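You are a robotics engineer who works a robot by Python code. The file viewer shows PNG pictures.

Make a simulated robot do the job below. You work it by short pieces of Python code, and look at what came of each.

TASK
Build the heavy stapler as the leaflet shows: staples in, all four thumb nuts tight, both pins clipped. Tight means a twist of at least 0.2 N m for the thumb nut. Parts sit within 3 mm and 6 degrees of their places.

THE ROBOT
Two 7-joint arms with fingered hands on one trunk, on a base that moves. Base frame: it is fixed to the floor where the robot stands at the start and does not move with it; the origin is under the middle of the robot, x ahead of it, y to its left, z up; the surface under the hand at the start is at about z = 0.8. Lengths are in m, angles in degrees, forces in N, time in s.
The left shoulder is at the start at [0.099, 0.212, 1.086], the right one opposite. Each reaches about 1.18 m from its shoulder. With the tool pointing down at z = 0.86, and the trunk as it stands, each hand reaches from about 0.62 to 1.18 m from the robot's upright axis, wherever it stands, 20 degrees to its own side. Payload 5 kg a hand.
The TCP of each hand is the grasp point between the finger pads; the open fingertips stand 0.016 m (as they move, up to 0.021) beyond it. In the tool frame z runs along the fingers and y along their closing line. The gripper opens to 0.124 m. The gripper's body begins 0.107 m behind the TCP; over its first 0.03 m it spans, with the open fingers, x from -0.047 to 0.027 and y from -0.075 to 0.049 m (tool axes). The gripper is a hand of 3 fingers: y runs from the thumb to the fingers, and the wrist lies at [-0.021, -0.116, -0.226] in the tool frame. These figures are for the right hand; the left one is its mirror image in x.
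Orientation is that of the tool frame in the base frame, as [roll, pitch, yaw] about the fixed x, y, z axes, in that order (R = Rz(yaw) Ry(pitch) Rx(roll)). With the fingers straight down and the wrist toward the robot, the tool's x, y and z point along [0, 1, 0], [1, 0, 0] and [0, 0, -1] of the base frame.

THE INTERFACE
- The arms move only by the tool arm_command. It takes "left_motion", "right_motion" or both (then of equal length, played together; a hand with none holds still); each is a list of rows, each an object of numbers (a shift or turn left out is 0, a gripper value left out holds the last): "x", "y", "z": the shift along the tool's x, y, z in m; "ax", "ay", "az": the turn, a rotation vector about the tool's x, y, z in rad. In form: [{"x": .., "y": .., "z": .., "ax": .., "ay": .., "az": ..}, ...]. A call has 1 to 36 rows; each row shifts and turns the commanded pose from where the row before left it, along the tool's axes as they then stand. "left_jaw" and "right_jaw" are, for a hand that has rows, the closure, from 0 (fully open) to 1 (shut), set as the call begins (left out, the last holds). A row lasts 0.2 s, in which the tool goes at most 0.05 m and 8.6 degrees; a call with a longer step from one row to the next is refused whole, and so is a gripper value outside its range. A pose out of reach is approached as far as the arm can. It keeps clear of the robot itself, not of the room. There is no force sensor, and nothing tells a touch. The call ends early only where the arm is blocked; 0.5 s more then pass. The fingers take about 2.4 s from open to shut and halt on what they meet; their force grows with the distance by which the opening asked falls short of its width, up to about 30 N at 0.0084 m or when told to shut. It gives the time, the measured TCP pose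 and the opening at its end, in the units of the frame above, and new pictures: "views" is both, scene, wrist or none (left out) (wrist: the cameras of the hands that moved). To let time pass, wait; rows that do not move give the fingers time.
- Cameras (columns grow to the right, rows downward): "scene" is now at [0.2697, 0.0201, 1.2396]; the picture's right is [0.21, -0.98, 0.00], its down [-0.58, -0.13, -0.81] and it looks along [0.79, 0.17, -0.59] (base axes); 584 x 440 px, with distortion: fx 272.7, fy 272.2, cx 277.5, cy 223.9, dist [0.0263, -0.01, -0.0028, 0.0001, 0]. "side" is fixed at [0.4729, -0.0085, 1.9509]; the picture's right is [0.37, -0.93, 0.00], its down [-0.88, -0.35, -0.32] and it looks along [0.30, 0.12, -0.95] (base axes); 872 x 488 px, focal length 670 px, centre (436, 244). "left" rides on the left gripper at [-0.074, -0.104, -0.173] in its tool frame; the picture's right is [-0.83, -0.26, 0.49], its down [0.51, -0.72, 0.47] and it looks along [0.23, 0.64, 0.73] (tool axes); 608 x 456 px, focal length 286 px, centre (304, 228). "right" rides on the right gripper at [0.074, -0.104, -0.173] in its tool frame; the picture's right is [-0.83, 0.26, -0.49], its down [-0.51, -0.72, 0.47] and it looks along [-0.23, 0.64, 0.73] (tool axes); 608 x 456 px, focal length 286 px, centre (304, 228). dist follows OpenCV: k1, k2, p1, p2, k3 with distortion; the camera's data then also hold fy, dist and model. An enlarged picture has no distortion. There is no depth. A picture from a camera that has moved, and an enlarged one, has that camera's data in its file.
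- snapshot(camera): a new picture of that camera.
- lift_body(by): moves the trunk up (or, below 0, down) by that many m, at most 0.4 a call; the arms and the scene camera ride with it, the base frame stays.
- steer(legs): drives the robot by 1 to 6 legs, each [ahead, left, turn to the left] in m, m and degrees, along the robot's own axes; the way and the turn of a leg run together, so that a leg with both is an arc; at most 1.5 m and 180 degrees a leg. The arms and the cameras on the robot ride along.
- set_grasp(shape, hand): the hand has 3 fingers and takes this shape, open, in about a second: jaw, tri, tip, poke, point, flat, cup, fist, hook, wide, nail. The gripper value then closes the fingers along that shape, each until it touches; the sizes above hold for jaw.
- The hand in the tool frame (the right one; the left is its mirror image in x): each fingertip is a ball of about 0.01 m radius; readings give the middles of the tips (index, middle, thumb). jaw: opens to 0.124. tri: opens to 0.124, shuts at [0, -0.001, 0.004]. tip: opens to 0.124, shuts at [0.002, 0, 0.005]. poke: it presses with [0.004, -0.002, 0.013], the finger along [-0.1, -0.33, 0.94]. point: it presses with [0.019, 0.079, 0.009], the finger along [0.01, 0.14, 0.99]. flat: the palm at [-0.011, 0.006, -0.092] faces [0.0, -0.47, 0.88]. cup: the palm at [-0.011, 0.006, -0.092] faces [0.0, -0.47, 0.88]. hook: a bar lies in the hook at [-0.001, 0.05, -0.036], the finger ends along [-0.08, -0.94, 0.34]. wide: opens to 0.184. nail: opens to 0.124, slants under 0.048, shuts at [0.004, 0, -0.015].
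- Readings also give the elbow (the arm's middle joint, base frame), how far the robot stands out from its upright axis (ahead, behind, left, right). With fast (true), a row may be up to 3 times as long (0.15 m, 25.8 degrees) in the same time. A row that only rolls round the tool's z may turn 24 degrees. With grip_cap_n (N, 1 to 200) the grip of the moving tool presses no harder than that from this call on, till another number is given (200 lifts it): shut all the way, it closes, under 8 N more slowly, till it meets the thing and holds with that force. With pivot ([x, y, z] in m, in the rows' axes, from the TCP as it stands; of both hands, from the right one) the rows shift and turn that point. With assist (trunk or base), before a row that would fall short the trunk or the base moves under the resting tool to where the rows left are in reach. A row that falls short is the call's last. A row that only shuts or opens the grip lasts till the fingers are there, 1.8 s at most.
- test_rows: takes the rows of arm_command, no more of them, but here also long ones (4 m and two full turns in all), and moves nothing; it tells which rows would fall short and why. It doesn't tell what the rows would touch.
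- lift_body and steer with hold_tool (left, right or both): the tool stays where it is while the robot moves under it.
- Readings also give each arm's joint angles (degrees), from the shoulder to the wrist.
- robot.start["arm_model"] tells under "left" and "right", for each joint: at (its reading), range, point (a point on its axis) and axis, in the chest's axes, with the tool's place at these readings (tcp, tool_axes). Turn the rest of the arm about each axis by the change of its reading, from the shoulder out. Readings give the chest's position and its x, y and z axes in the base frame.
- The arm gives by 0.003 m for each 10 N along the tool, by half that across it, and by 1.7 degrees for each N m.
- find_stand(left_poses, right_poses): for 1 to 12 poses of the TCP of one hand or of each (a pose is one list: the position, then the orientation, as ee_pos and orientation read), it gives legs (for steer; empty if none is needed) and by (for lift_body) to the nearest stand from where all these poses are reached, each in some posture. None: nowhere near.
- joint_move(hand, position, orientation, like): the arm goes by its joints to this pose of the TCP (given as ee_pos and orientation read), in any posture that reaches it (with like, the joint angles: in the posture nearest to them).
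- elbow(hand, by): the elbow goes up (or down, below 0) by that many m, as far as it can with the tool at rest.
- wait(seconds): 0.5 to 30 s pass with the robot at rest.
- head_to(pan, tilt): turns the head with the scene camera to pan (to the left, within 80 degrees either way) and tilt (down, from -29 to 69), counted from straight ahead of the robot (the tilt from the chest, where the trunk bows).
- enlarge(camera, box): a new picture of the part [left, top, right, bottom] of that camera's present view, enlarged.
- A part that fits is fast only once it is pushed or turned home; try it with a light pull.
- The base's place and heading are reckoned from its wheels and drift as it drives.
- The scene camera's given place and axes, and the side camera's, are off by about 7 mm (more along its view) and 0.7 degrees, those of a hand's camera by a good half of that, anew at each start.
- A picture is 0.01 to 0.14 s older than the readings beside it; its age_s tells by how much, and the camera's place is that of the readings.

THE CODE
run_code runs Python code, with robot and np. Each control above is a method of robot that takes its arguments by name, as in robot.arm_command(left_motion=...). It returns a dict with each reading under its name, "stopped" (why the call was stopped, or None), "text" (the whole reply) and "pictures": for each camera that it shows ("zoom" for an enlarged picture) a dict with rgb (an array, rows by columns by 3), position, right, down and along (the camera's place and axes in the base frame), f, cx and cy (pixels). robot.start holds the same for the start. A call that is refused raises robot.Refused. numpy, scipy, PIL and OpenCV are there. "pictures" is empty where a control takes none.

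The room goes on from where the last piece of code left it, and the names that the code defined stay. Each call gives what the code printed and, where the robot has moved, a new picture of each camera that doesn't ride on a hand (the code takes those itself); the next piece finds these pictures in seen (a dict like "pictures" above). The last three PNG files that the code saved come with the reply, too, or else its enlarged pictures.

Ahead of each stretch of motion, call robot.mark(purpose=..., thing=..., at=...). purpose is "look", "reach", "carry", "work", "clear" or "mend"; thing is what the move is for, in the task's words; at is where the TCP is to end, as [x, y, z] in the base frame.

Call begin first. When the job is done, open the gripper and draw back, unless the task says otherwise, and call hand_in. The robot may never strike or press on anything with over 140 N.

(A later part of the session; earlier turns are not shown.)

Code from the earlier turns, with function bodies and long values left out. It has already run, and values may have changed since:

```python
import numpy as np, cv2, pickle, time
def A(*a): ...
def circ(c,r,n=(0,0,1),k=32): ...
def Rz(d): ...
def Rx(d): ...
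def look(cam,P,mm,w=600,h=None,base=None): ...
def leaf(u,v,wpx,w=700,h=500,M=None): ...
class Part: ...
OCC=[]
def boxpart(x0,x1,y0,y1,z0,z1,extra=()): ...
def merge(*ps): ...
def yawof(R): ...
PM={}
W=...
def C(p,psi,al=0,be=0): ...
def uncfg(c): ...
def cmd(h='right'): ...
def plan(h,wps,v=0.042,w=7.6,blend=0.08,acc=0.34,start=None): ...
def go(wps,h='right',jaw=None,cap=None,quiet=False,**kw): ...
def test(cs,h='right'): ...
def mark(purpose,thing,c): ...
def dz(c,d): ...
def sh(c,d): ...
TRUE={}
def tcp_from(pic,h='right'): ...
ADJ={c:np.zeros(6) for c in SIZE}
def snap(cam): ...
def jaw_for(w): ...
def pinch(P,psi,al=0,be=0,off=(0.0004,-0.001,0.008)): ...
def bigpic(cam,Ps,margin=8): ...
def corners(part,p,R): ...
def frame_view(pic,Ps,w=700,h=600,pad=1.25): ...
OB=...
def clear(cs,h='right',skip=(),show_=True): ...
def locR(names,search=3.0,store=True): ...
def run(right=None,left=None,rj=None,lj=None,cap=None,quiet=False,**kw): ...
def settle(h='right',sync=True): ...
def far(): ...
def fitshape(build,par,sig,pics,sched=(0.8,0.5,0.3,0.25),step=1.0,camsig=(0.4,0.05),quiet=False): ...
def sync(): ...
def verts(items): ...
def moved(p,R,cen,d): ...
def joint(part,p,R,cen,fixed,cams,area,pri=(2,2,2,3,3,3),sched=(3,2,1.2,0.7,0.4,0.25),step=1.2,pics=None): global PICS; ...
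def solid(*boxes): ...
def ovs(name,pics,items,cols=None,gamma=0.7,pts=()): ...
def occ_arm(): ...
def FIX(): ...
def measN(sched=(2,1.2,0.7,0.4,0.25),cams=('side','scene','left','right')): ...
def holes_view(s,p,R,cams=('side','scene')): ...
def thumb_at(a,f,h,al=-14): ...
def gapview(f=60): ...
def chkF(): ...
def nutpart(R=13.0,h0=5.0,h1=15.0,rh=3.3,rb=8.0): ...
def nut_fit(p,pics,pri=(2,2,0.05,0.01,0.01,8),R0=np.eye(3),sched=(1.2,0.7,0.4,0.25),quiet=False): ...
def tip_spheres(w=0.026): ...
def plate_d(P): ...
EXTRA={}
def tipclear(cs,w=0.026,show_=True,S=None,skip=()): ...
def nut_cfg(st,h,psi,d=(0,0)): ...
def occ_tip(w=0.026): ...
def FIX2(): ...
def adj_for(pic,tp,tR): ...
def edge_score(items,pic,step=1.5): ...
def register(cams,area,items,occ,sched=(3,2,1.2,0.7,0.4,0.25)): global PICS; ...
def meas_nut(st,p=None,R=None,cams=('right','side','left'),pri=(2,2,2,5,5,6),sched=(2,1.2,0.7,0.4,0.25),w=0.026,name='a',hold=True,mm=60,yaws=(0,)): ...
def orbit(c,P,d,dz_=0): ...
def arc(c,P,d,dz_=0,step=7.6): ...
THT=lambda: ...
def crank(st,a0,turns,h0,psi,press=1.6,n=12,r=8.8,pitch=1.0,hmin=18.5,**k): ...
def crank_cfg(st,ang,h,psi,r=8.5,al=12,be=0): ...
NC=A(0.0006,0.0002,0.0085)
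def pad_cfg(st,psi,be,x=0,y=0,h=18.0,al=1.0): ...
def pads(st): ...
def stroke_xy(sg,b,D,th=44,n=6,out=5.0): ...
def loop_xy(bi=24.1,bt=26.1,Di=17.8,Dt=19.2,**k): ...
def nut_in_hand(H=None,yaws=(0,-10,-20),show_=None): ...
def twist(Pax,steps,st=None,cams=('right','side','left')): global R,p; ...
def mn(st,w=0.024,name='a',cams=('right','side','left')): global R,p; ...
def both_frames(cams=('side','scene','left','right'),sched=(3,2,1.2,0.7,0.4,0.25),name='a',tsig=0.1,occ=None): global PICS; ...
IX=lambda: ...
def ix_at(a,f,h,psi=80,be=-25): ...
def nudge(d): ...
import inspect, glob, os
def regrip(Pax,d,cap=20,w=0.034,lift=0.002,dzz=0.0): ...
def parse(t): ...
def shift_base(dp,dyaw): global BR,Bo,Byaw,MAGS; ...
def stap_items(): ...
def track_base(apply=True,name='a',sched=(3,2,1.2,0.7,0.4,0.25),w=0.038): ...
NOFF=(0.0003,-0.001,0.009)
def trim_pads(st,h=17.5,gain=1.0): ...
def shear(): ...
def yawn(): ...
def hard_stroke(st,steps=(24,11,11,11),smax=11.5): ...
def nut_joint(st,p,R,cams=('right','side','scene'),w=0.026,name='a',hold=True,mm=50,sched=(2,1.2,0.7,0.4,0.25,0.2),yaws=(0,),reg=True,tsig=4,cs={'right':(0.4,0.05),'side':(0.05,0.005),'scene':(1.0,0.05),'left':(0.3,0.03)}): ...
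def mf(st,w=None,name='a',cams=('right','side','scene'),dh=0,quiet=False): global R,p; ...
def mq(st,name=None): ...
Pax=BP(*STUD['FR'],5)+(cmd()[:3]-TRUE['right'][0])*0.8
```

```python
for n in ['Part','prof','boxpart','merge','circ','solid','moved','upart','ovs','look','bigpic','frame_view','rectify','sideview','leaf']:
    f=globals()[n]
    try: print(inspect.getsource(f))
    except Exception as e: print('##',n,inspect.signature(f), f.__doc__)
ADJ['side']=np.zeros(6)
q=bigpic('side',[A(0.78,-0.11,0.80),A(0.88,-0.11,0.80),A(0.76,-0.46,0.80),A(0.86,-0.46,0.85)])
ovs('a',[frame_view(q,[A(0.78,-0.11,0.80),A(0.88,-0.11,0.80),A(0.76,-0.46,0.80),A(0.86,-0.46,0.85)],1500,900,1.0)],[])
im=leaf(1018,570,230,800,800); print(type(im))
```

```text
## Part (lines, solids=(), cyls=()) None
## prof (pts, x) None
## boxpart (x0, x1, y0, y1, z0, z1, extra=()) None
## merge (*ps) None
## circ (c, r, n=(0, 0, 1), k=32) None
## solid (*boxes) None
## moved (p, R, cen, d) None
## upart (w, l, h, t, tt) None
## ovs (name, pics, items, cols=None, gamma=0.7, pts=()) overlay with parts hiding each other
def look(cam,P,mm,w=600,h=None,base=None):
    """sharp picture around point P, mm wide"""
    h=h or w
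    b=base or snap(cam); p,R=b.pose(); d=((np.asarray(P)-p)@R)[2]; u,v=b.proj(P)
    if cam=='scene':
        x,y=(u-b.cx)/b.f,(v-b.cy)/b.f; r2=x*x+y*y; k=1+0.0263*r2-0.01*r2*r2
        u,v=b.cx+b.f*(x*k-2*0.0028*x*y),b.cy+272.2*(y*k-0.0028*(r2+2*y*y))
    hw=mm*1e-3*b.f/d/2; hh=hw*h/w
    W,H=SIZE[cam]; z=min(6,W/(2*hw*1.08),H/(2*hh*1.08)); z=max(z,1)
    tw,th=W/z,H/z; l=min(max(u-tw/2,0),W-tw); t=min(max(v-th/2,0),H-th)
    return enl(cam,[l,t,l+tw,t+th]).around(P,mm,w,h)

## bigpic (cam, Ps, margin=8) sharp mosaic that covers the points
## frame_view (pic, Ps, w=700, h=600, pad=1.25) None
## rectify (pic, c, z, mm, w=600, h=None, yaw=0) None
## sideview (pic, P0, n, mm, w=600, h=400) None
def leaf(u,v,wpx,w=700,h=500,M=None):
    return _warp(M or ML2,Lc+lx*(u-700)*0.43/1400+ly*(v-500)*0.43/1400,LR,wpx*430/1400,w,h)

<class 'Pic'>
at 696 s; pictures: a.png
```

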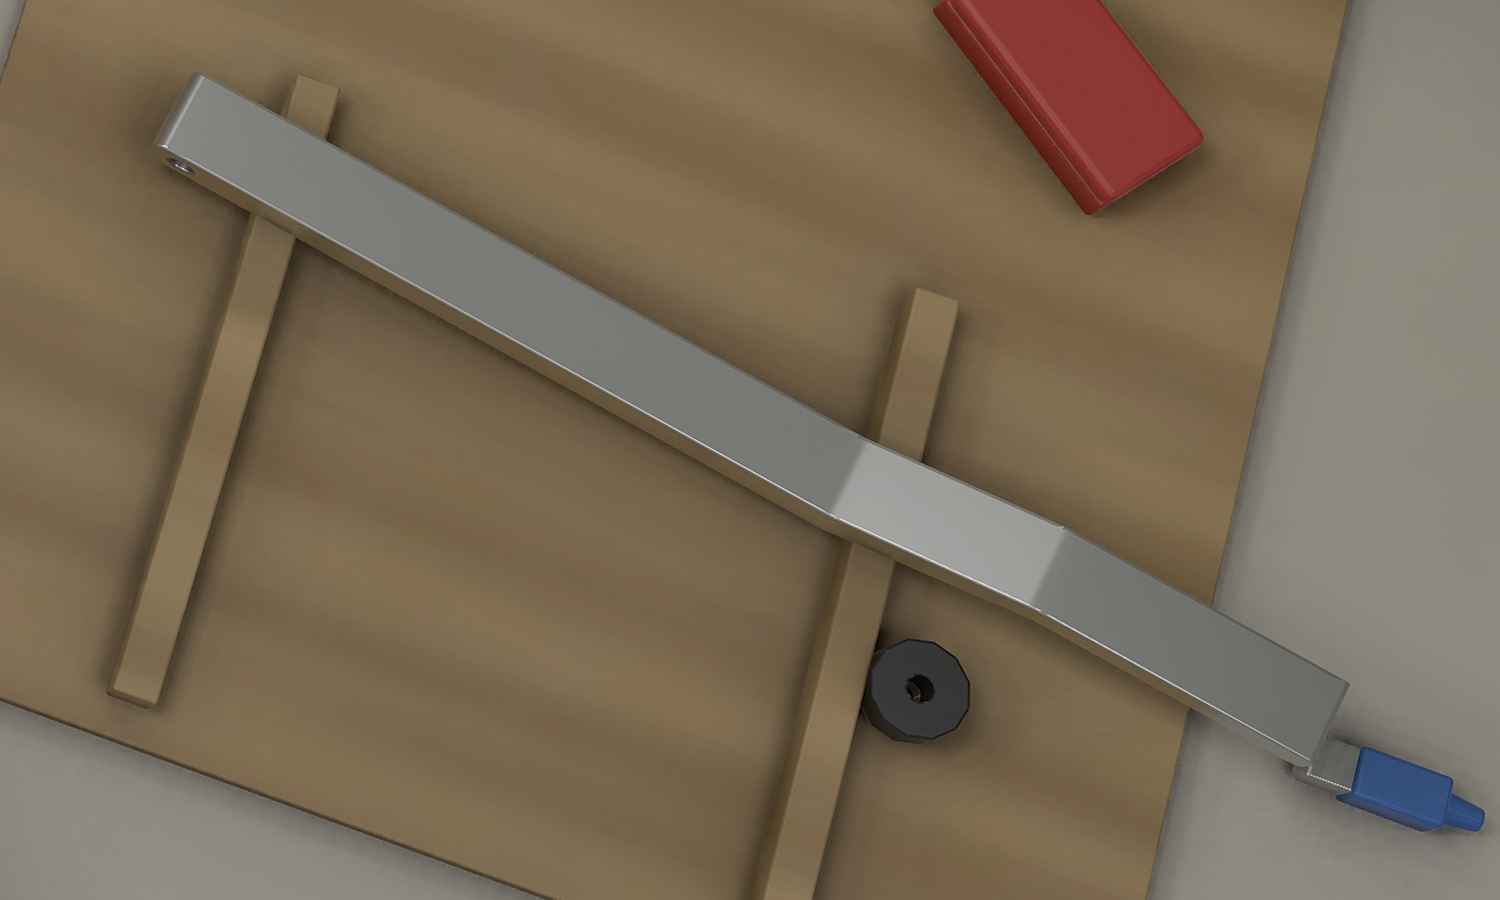

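```python
src='''
def lever_part(d=None):
    d=dict(LD,**(d or {})); w=d['w']/2
    top=[(d['f0'],d['t']),(d['k1'],d['t']),(d['k2'],d['t']+d['r']),(d['f1'],d['t']+d['r'])]
    bot=[(d['f1'],d['t']+d['r']-d['th']),(d['j2'],d['t']+d['r']-d['th']),(d['j1'],0),(d['f0'],0)]
    pr=top+bot+top[:1]; L=[np.array([(s*w,f,h) for f,h in pr],float) for s in(-1,1)]
    L+=[np.array([(-w,f,h),(w,f,h)],float) for f,h in top+[bot[0],bot[3]]]
    L+=[circ((s*w,d['hf'],d['hh']),d['hr'],(1,0,0)) for s in(-1,1)]
    S=[(-w,w,d['k1'],d['f0'],0,d['t']),(-w,w,d['f1'],d['k2'],d['t']+d['r']-d['th'],d['t']+d['r'])]
    for u in np.arange(0,1,0.1):
        fa=d['k1']+(d['k2']-d['k1'])*u; fb=fa+(d['k2']-d['k1'])*0.1
        S.append((-w,w,fb,fa,np.interp(-fb,[-d['j1'],-d['j2']],[0,d['t']+d['r']-d['th']]),d['t']+d['r']*u))
    return merge(Part(L),solid(*S))
'''
LD=dict(w=22,t=16,r=20,th=10,f0=91,k1=-105,k2=-155,f1=-230,j1=-105,j2=-155,hf=83,hh=8,hr=4.2)
open('mylib17.py','a').write(src); exec(src)
PM['lever']=lever_part(); print(type(circ((0,0,0),1)))
R0=Rz(-9.3); p0=A(0.8181,-0.3664,0.8448)-R0@A(11,-155,36)*1e-3
OCC.clear(); occ_arm()
def bd(d):
    return [(lever_part({k:d[k] for k in('f0','k1','f1','w')}),*moved(p0,R0,(0,-55,16),dict(x=d['x'],y=d['y'],z=0,rx=d['rx'],ry=0,rz=d['rz'])))]
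o,adjs=fitshape(bd,dict(x=0.,y=0.,rx=0.,rz=0.,f0=91.,k1=-105.,f1=-230.,w=22.),dict(x=3,y=3,rx=0.3,rz=1,f0=3,k1=3,f1=3,w=0.5),[q],sched=(3,2,1.2,0.7,0.4,0.25),step=1.0,camsig=[(0.01,0.001)])
it=bd(o); W['lever']=it[0][1:]; print(W['lever'][0],yawof(W['lever'][1]))
ovs('a',[frame_view(q,corners(*it[0]),1500,900,1.05)],it)
```

```text
<class 'numpy.ndarray'>
  n 1019 inl 0.56 {'x': '0.64~0.04', 'y': '-1.07~0.12', 'rx': '-0.13~0.28', 'rz': '-0.19~0.09', 'f0': '88.91~0.18', 'k1': '-106.59~0.17', 'f1': '-231.80~0.24', 'w': '22.85~0.06'}
  cams [[-0.0, 0.0, 0.0, -0.0, -0.0, 0.0]]
[ 0.8331 -0.2128  0.8087] -9.489327215570285
at 696 s; pictures: a.png
```

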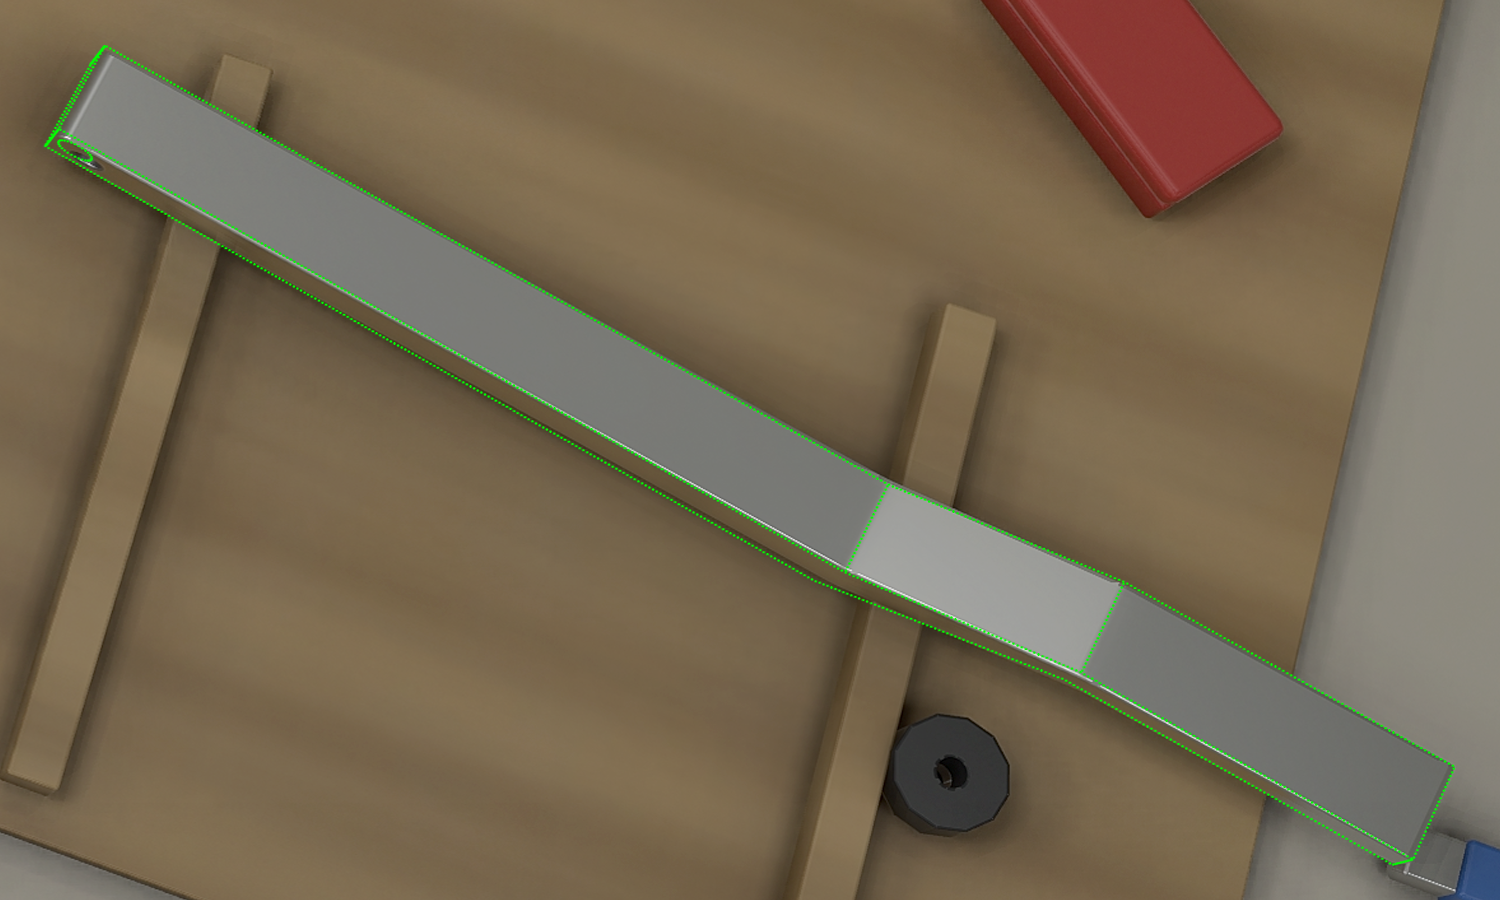

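```python
EXTRA.clear()
lp,lR=W['lever']
def lever_boxes(lp,lR):
    return dict(levS=(lp+lR@A(0,-0.008,0.008),lR,A(0.011,0.098,0.008)),levR=(lp+lR@A(0,-0.131,0.0195),lR@Rx(-22.5),A(0.011,0.028,0.007)),levH=(lp+lR@A(0,-0.193,0.031),lR,A(0.011,0.039,0.005)))
EXTRA.update(lever_boxes(lp,lR))
for k in('riserF','riserR'): OB[k]=(A(OB[k][0][0],OB[k][0][1],0.805),OB[k][1],A(0.083,0.006,0.0055)); EXTRA[k]=OB[k]
EXTRA['nutD']=(W['nutD'][0]+A(0,0,0.007),np.eye(3),A(0.013,0.013,0.007))
gD=pinch(W['nutD'][0]+A(0,0,0.013),0,1,15,off=NOFF)
P2=sh(gD,A(-0.040,0,0.026))
tipclear([gD],0.037); tipclear([P2],0.037); tipclear([sh(gD,A(0.016,0,0.020))],0.037)
far(); c=cmd()
wps=[dz(c,0.03),C(c[:3]+A(0.02,-0.04,0.085),62,1,18),C(A(0.70,-0.2,0.92),10,1,15),dz(sh(P2,A(-0.003,0,0)),0.035),P2]
cs=[c]*3+plan('right',wps,v=[0.02,0.042,0.042,0.042,0.025],blend=[0.02,0.06,0.1,0.03])
print(len(cs)); tipclear(cs,0.037); clear(cs,skip=('lever',)); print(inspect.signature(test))
```

```text
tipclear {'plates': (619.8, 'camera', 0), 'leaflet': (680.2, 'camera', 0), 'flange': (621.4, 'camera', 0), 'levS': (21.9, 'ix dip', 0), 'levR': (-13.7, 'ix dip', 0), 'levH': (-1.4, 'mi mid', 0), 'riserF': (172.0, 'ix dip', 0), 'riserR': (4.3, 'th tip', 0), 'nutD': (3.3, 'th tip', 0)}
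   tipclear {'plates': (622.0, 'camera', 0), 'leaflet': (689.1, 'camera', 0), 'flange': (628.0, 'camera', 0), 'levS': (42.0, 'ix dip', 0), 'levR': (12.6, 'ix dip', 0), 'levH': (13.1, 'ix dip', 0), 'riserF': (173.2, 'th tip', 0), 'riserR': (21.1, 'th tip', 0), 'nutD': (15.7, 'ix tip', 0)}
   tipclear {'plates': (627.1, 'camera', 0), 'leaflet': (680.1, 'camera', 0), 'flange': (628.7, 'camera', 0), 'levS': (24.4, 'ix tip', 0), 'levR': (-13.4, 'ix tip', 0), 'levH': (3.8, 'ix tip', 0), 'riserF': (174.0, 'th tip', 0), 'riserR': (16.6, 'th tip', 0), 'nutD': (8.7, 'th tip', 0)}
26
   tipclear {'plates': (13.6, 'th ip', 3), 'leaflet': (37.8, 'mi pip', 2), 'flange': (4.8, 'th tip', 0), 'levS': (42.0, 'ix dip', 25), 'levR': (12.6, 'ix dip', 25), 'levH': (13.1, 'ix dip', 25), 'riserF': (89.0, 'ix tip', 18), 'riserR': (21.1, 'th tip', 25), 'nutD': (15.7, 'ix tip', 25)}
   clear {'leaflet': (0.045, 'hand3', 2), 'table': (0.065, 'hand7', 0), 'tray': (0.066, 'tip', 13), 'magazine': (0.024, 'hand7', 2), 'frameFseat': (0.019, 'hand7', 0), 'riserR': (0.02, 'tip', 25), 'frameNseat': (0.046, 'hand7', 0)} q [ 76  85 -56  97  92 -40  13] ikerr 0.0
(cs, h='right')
at 696 s; pictures: none, as the robot has not moved
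```

```python
mark('reach','thumb nut',gD)
run(right=cs,rj=jaw_for(0.036),cap=8)
q=locR(['nutD']); settle(sync=False)
ovs('a',[frame_view(bigpic('right',corners(PM['lever'],*W['lever'])),corners(PM['lever'],*W['lever']),800,800,1.0),look('right',W['nutD'][0]+A(0.01,0,0.02),140,800)],[(PM['nut12'],*W['nutD']),(PM['lever'],*W['lever'])])
```

```text
right at [ 0.734  -0.3518  0.849 ] [ 0.1  0.9 14.5] err mm/deg [ 0.2  3.3  1.6  0.1 -0.1 -0.5] w 0.0367 q [ 74  84 -54  98  90 -40  14] elb [ 0.18 -0.49  1.14] t 702.9
   right 
   no landmarks for right
   true right [ 0.7329 -0.3526  0.8492] [ 0.06  0.97 14.51] true-cmd [-0.95  2.46  1.76  0.06 -0.03 -0.49]
at 703 s; pictures: scene, side, a.png
```

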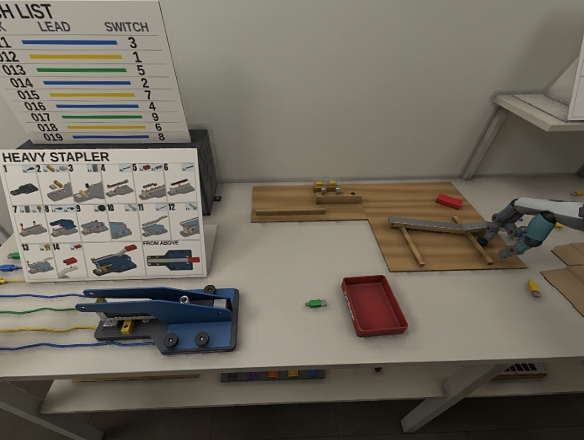

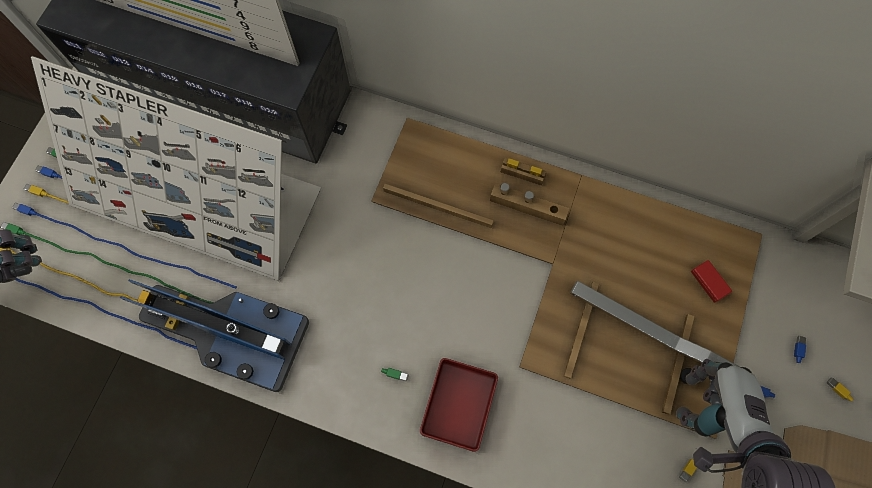

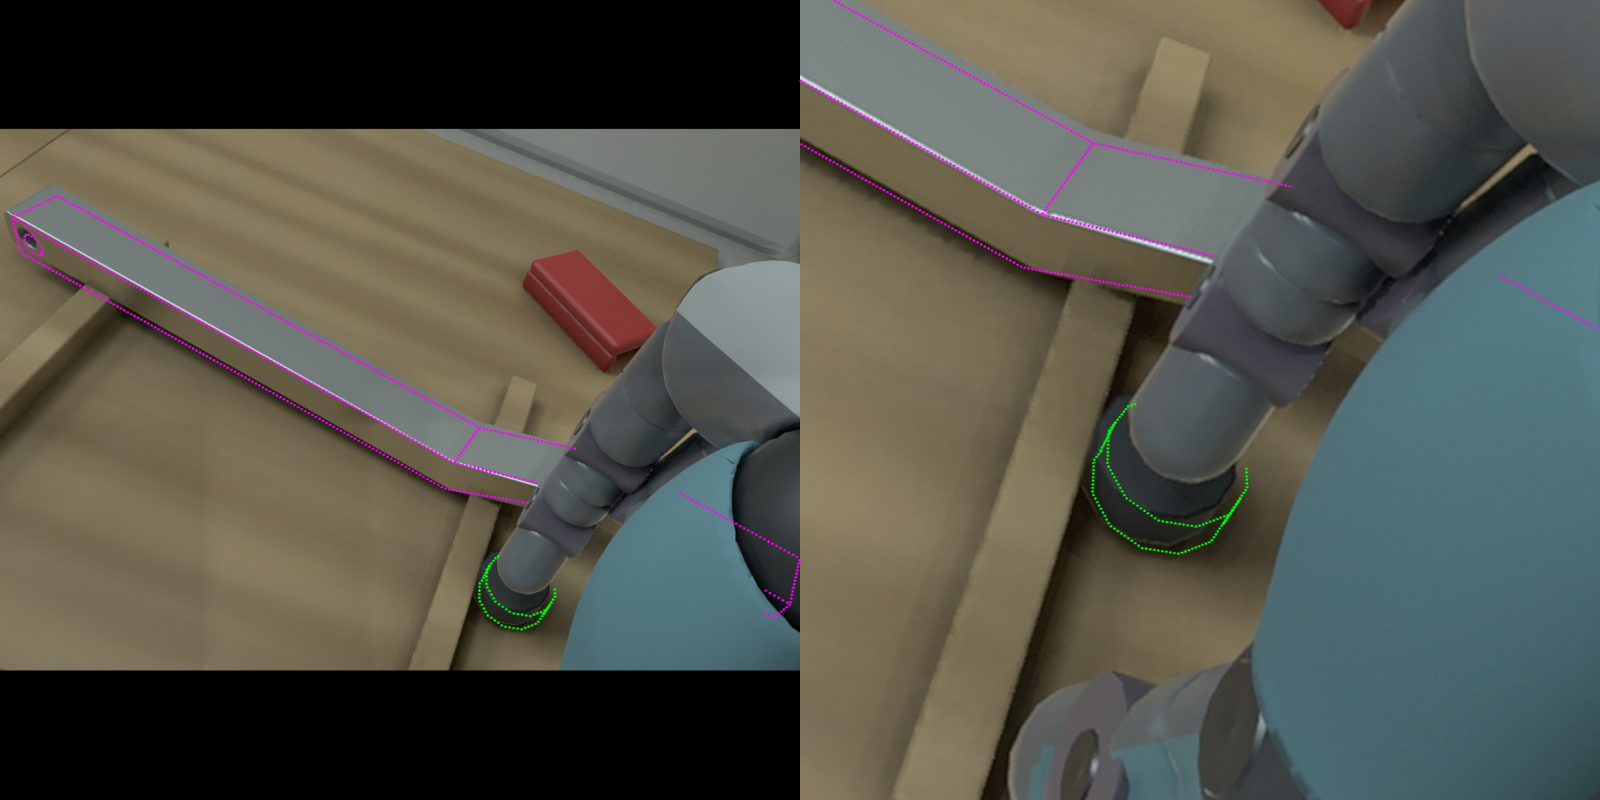

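```python
ADJ['right']=np.zeros(6); ADJ['side']=np.zeros(6); ADJ['scene']=np.zeros(6); TRUE['right']=tcp_from(snap('right')); occ_tip(0.037)
lp,lR=W['lever']; cn=np.r_[corners(PM['lever'],lp,lR),[A(0.70,-0.335,0.8),A(0.70,-0.16,0.8),A(0.87,-0.335,0.8)]]
PICS=[bigpic(c,cn) for c in('side','right','scene')]
def riser(d,k): 
    return (boxpart(-d['l'+k],d['l'+k],-d['rw'],d['rw'],0,d['h'+k]),A(d['x'+k],d['y'+k],799.8)*1e-3,Rz(d['r'+k]))
keys=('f0','k1','f1','w','t','j1','hf','r')
def bd(d):
    return [(lever_part(dict({k:d[k] for k in keys},hh=d['t']/2)),*moved(lp,lR,(0,-55,16),d)),riser(d,'F'),riser(d,'R'),(PM['nut12'],*W['nutD'])]
par=dict(x=0.,y=0.,z=0.,rx=0.,ry=0.,rz=0.,f0=87.,k1=-106.,f1=-231.,w=22.5,t=16.,j1=-106.,hf=79.,r=20.,lF=82.,lR=82.,rw=5.8,hF=9.5,hR=9.5,xF=785.,yF=-163.,rF=1.7,xR=790.,yR=-331.,rR=1.7)
sig=dict(x=2,y=2,z=3,rx=1,ry=1,rz=1,f0=3,k1=3,f1=3,w=0.5,t=1,j1=3,hf=3,r=2,lF=3,lR=3,rw=1,hF=3,hR=3,xF=3,yF=3,rF=1,xR=3,yR=3,rR=1)
o,adjs=fitshape(bd,par,sig,PICS,sched=(4,3,2,1.2,0.7,0.4,0.25),step=1.0,camsig=[(0.05,0.005),(2.5,0.4),(3,0.3)])
for q,a in zip(PICS,adjs): q.adj=a
it=bd(o)
K=it[0][1]+it[0][2]@A(0,-105,5)*1e-3; Fh=it[0][1]+it[0][2]@A(0,70,5)*1e-3
ovs('a',[q.around(P,90,530,450) for P in(K,Fh) for q in PICS],it,cols=3)
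print(it[0][1], [np.round(it[0][1]+it[0][2]@A(0,f,0)*1e-3,4) for f in(80,50,-105)])
```

```text
n 5365 inl 0.81 {'x': '-0.17~0.10', 'y': '-0.42~0.19', 'z': '0.68~0.13', 'rx': '0.89~0.06', 'ry': '-4.72~0.13', 'rz': '0.96~0.03', 'f0': '87.59~0.20', 'k1': '-106.26~0.22', 'f1': '-231.00~3.00', 'w': '23.06~0.04', 't': '16.20~0.07', 'j1': '-110.82~0.51', 'hf': '80.21~0.20', 'r': '18.96~0.15', 'lF': '87.41~0.11', 'lR': '87.52~0.08', 'rw': '5.86~0.02', 'hF': '11.30~0.10', 'hR': '11.47~0.10', 'xF': '784.51~0.13', 'yF': '-162.72~0.07', 'rF': '1.47~0.03', 'xR': '789.09~0.10', 'yR': '-333.45~0.07', 'rR': '1.53~0.03'}
  cams [[-0.01, 0.0, 0.0, -0.0, -0.0, 0.0], [2.88, -0.22, 1.07, -0.39, -0.21, -0.02], [0.97, -3.03, -0.15, -0.23, -0.02, -0.02]]
[ 0.8333 -0.2128  0.811 ] [array([ 0.8451, -0.1337,  0.813 ]), array([ 0.8406, -0.1634,  0.8123]), array([ 0.8178, -0.3166,  0.8082])]
at 703 s; pictures: a.png
```

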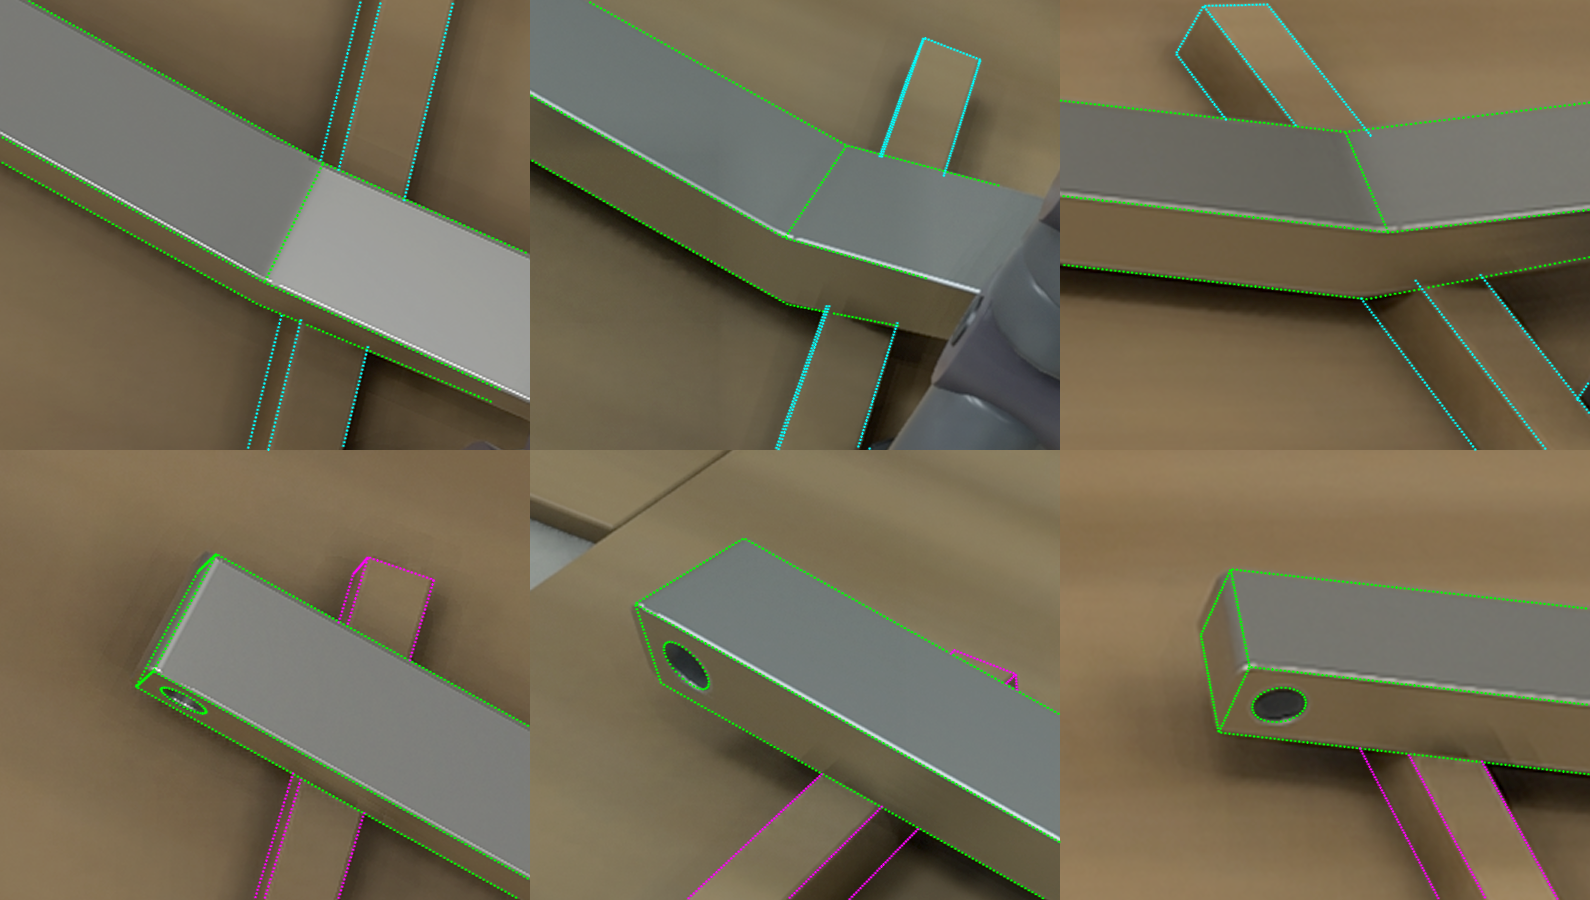

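```python
LD.update({k:float(o[k]) for k in keys}); LD.update(hh=LD['t']/2,f1=-231.0); PM['lever']=lever_part(); W['lever']=it[0][1:]
for k in 'FR': OB['riser'+k]=(A(o['x'+k],o['y'+k],805.5)*1e-3,Rz(1.5),A(0.0875,0.0059,0.0057)); EXTRA['riser'+k]=OB['riser'+k]
RIS=it[1:3]
ADJ['right']=adjs[1].copy(); TRUE['right']=tcp_from(PICS[1]); settle(sync=False); sync()
a_=sh(gD,A(-0.030,0,0.020)); b_=sh(gD,A(0.013,0,0.020)); h_=sh(gD,A(0,0,0.021))
mark('work','lever',b_)
run(right=plan('right',[a_,b_],v=[0.01,0.006],blend=0.005)+plan('right',[h_],v=0.008,start=b_))
mark('reach','thumb nut',gD)
q=locR(['nutD']); settle(sync=False)
ovs('a',[frame_view(bigpic('side',corners(PM['lever'],*W['lever'])+A(0.02,0,0)),corners(PM['lever'],*W['lever']),800,800,1.1),look('right',W['nutD'][0]+A(0.02,0,0.02),160,800)],[(PM['nut12'],*W['nutD']),(PM['lever'],*W['lever'])])
```

```text
true right [ 0.7331 -0.3551  0.8484] [ 0.09  0.53 14.54] true-cmd [-0.74 -0.    0.99  0.09 -0.47 -0.46]
right at [ 0.7754 -0.3539  0.843 ] [ 0.   1.5 15. ] err mm/deg [1.5 1.2 0.5 0.  0.5 0. ] w 0.0365 q [ 75  79 -52  92  89 -43  12] elb [ 0.21 -0.48  1.11] t 705.9
   right 
   no landmarks for right
   true right [ 0.7752 -0.3532  0.8423] [ 0.09  1.56 14.99] true-cmd [ 1.29  1.89 -0.13  0.09  0.56 -0.01]
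at 706 s; pictures: scene, side, a.png
```

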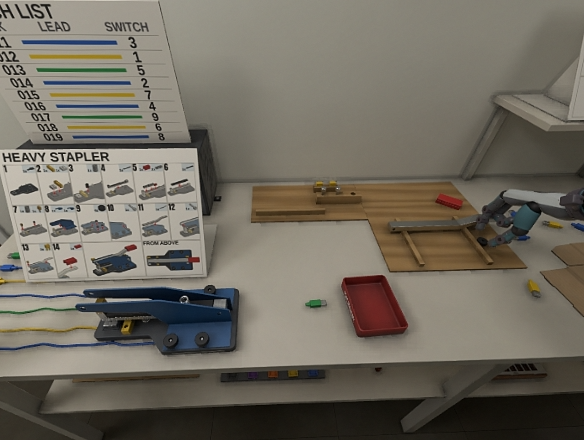

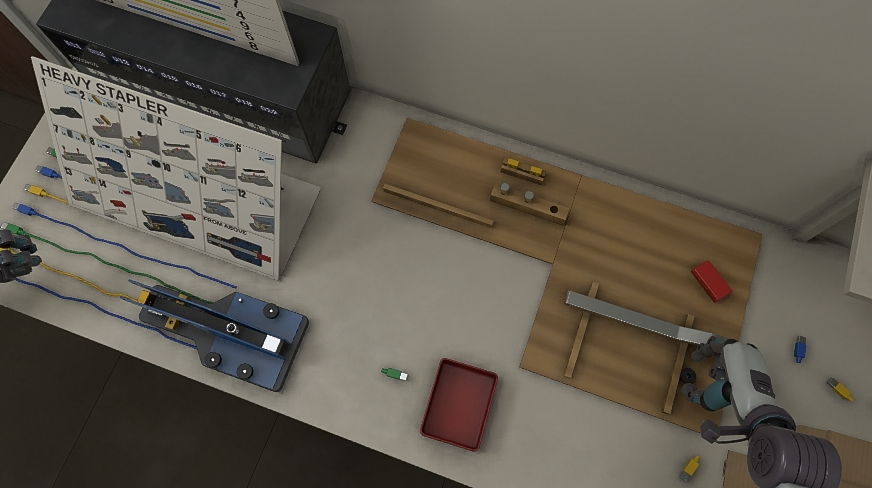

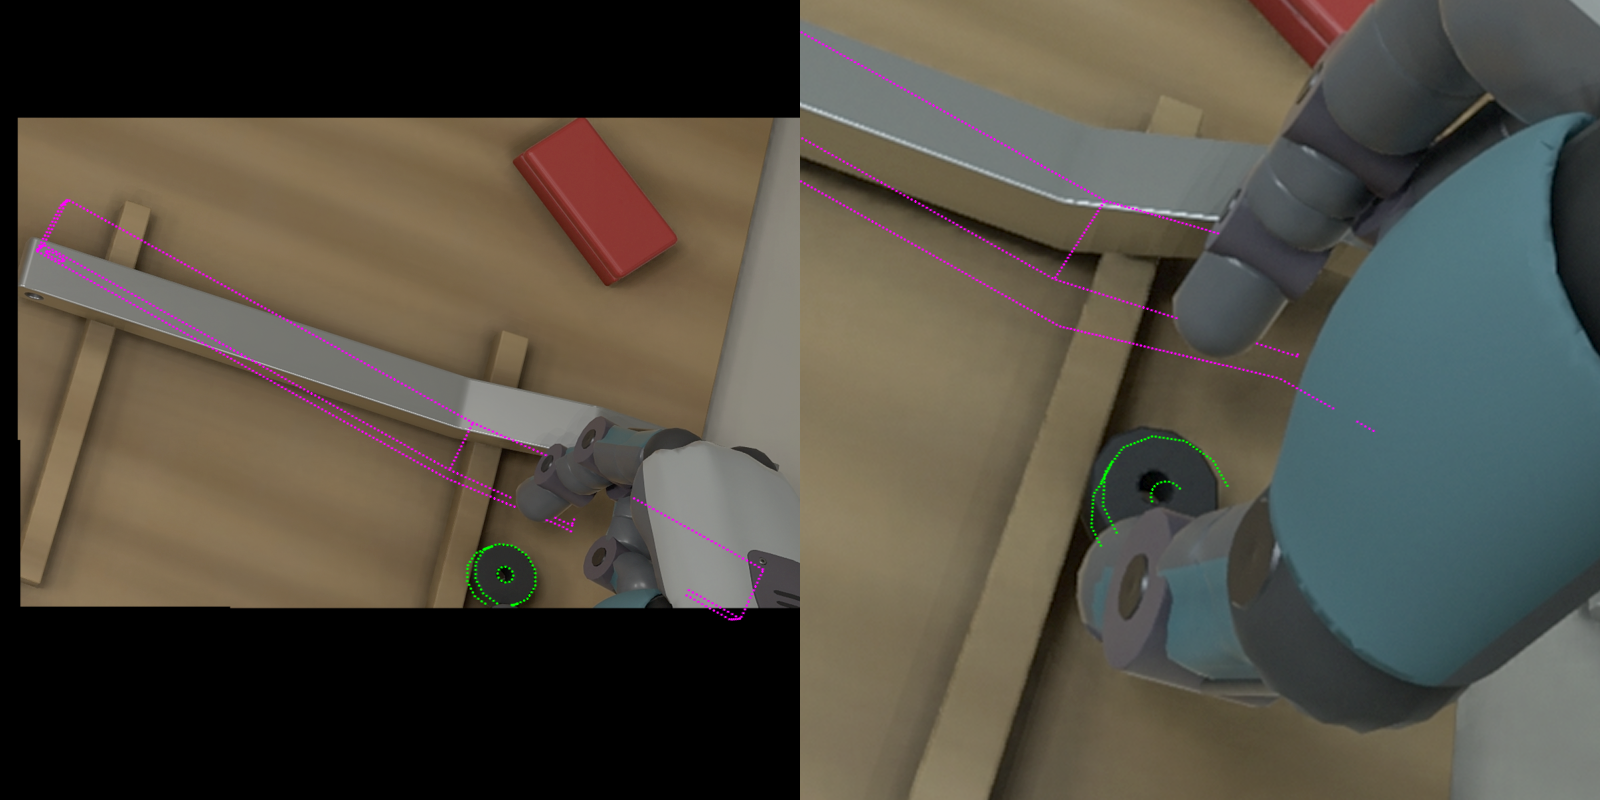

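```python
ADJ['right']=np.zeros(6); ADJ['side']=np.zeros(6); TRUE['right']=tcp_from(snap('right')); occ_tip(0.037)
lR=Rz(2.5)@Rx(1.2); lp=A(0.8290,-0.2115,0.811); cn=np.r_[corners(PM['lever'],lp,lR),[A(0.70,-0.335,0.8),A(0.70,-0.16,0.8),A(0.75,-0.37,0.8)]]
PICS=[bigpic(c,cn) for c in('side','right','scene')]
bd=lambda d:[(PM['lever'],*moved(lp,lR,(0,-55,16),d))]+list(RIS)+[(PM['nut12'],*W['nutD'])]
o,adjs=fitshape(bd,dict(x=0.,y=0.,z=0.,rx=0.,ry=0.,rz=0.),dict(x=4,y=4,z=1.5,rx=1,ry=2,rz=2),PICS,sched=(6,4,3,2,1.2,0.7,0.4,0.25),step=1.0,camsig=[(0.05,0.005),(2.5,0.4),(3,0.3)])
for q,a in zip(PICS,adjs): q.adj=a
it=bd(o); W['lever']=it[0][1:]; ADJ['right']=adjs[1].copy(); TRUE['right']=tcp_from(PICS[1]); settle(sync=False)
EXTRA.update(lever_boxes(*W['lever'])); print(W['lever'][0],yawof(W['lever'][1])); tipclear([gD],0.037)
ovs('a',[frame_view(q,cn,800,520,1.0) for q in PICS]+[PICS[1].around(W['nutD'][0],100,800,520)],it,cols=2)
```

```text
n 5383 inl 0.84 {'x': '0.57~0.07', 'y': '3.27~0.06', 'z': '-1.28~0.10', 'rx': '0.45~0.05', 'ry': '-0.15~0.11', 'rz': '0.81~0.03'}
  cams [[-0.0, 0.01, 0.0, -0.0, -0.0, 0.0], [3.06, 0.21, -0.5, -0.4, -0.19, 0.01], [1.34, -2.98, -0.93, -0.2, -0.06, 0.02]]
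   true right [ 0.7741 -0.356   0.8425] [ 0.09  1.12 15.03] true-cmd [ 0.18 -0.89  0.04  0.09  0.12  0.03]
[ 0.8288 -0.2081  0.8102] 3.3112352450013165
   tipclear {'plates': (619.8, 'camera', 0), 'leaflet': (680.2, 'camera', 0), 'flange': (621.4, 'camera', 0), 'levS': (25.7, 'ix dip', 0), 'levR': (-3.6, 'ix mid', 0), 'levH': (0.7, 'ix mid', 0), 'riserF': (172.2, 'ix dip', 0), 'riserR': (2.0, 'th tip', 0), 'nutD': (3.3, 'th tip', 0)}
at 706 s; pictures: a.png
```

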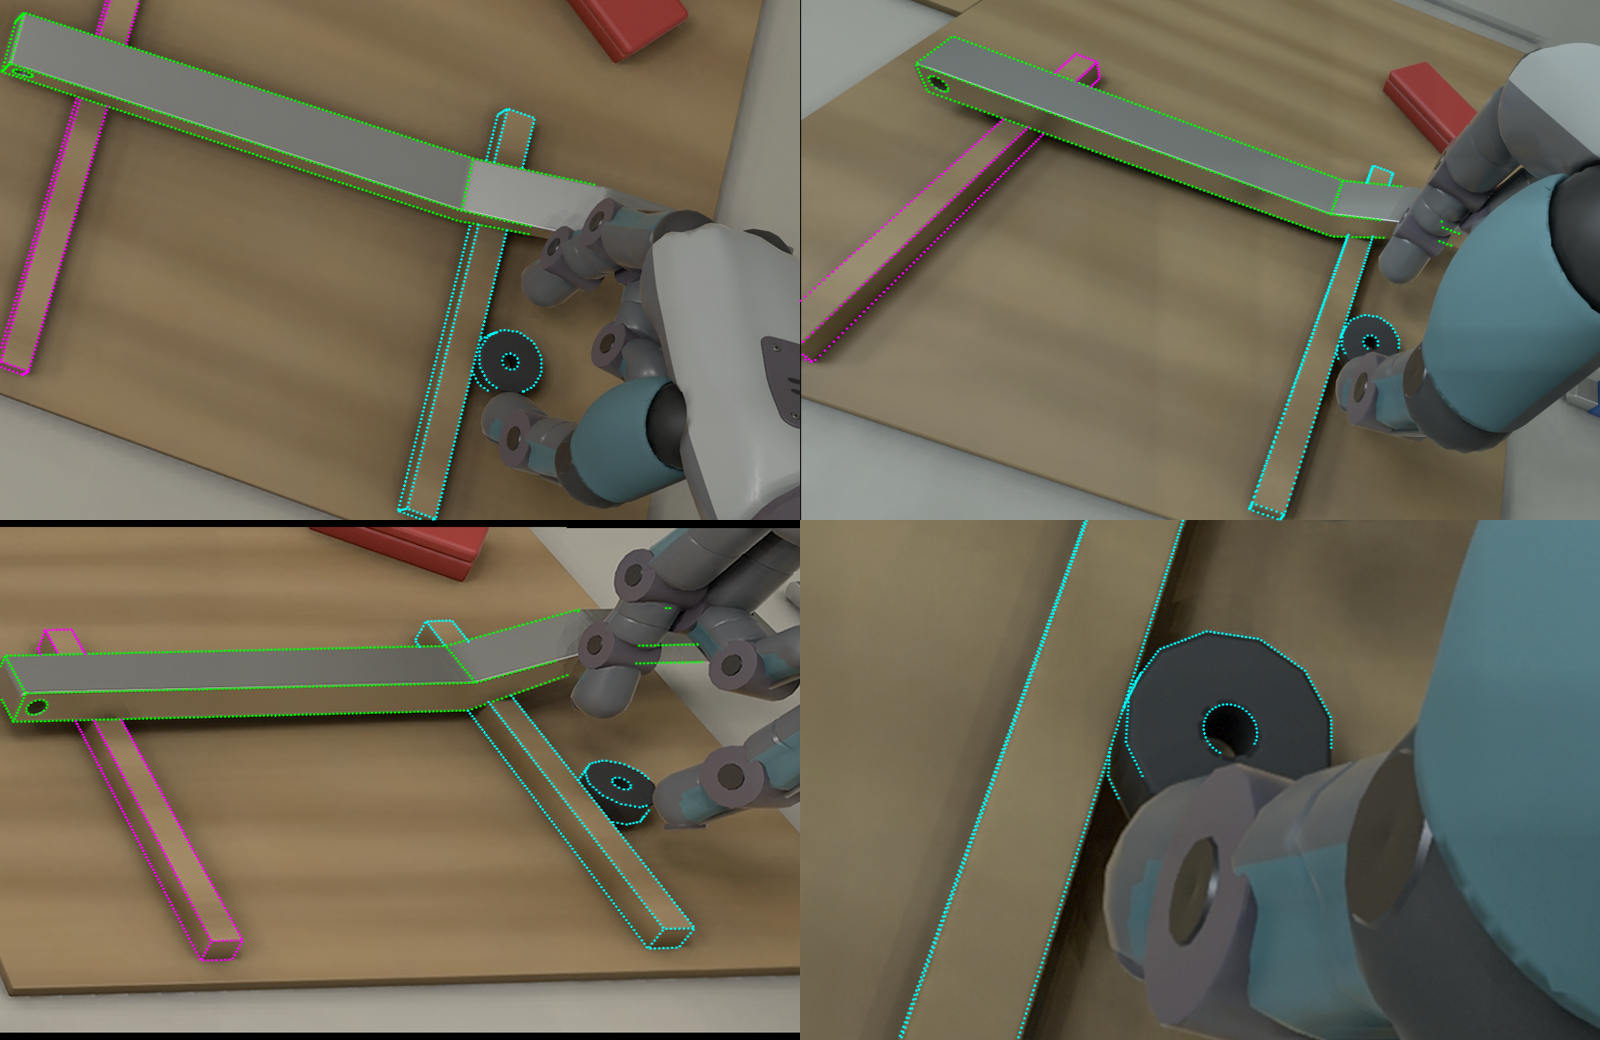

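```python
gD=pinch(W['nutD'][0]+A(-0.0012,-0.0006,0.013),2,1,15,off=NOFF); tipclear([gD],0.033)
go([gD],v=0.007,jaw=jaw_for(0.033),cap=8)
ADJ['right']=adj_for(snap('right'),*uncfg(cmd())); TRUE['right']=uncfg(cmd()); occ_tip(0.033)
PICS=[bigpic(c,cn) for c in('side','right')]; lp,lR=W['lever']
o,adjs=fitshape(bd,dict(x=0.,y=0.,z=0.,rx=0.,ry=0.,rz=0.),dict(x=2,y=2,z=.5,rx=.5,ry=1,rz=1),PICS,sched=(3,2,1.2,0.7,0.4,0.25),step=1.0,camsig=[(0.05,0.005),(2.0,0.3)])
for q,a in zip(PICS,adjs): q.adj=a
it=bd(o); W['lever']=it[0][1:]; ADJ['right']=adjs[1].copy(); TRUE['right']=tcp_from(PICS[1]); settle(sync=False)
print(np.round((W['nutD'][0]-TRUE['right'][0]-TRUE['right'][1]@NC)@Rz(2)*1e3,1))
ovs('a',[PICS[1].around(W['nutD'][0]+A(0.01,0,0.01),110,700,700),PICS[0].around(W['nutD'][0]+A(0.01,0,0.01),130,700,700)],it,cols=2)
```

```text
tipclear {'plates': (623.7, 'camera', 0), 'leaflet': (684.8, 'camera', 0), 'flange': (625.4, 'camera', 0), 'levS': (25.9, 'ix dip', 0), 'levR': (-0.6, 'ix mid', 0), 'levH': (3.6, 'ix mid', 0), 'riserF': (171.3, 'ix dip', 0), 'riserR': (2.3, 'ix tip', 0), 'nutD': (2.2, 'ix tip', 0)}
right at [ 0.7731 -0.3532  0.8218] [ 1.7  1.5 15.1] err mm/deg [ 0.3  2.5  0.4 -0.3  0.5  0.1] w 0.0334 q [ 74  78 -52  90  91 -42   8] elb [ 0.22 -0.48  1.11] t 707.0
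  n 3685 inl 0.85 {'x': '0.08~0.07', 'y': '0.05~0.07', 'z': '-0.20~0.13', 'rx': '-0.00~0.07', 'ry': '0.14~0.12', 'rz': '0.01~0.03'}
  cams [[-0.0, 0.01, 0.0, -0.0, -0.0, 0.0], [0.46, -0.45, 0.02, -0.0, 0.02, 0.14]]
   true right [ 0.7732 -0.3559  0.8218] [ 1.88  1.01 15.08] true-cmd [ 0.43 -0.24  0.36 -0.12  0.01  0.08]
[ -0.4   0.6 -13.9]
at 707 s; pictures: scene, side, a.png
```

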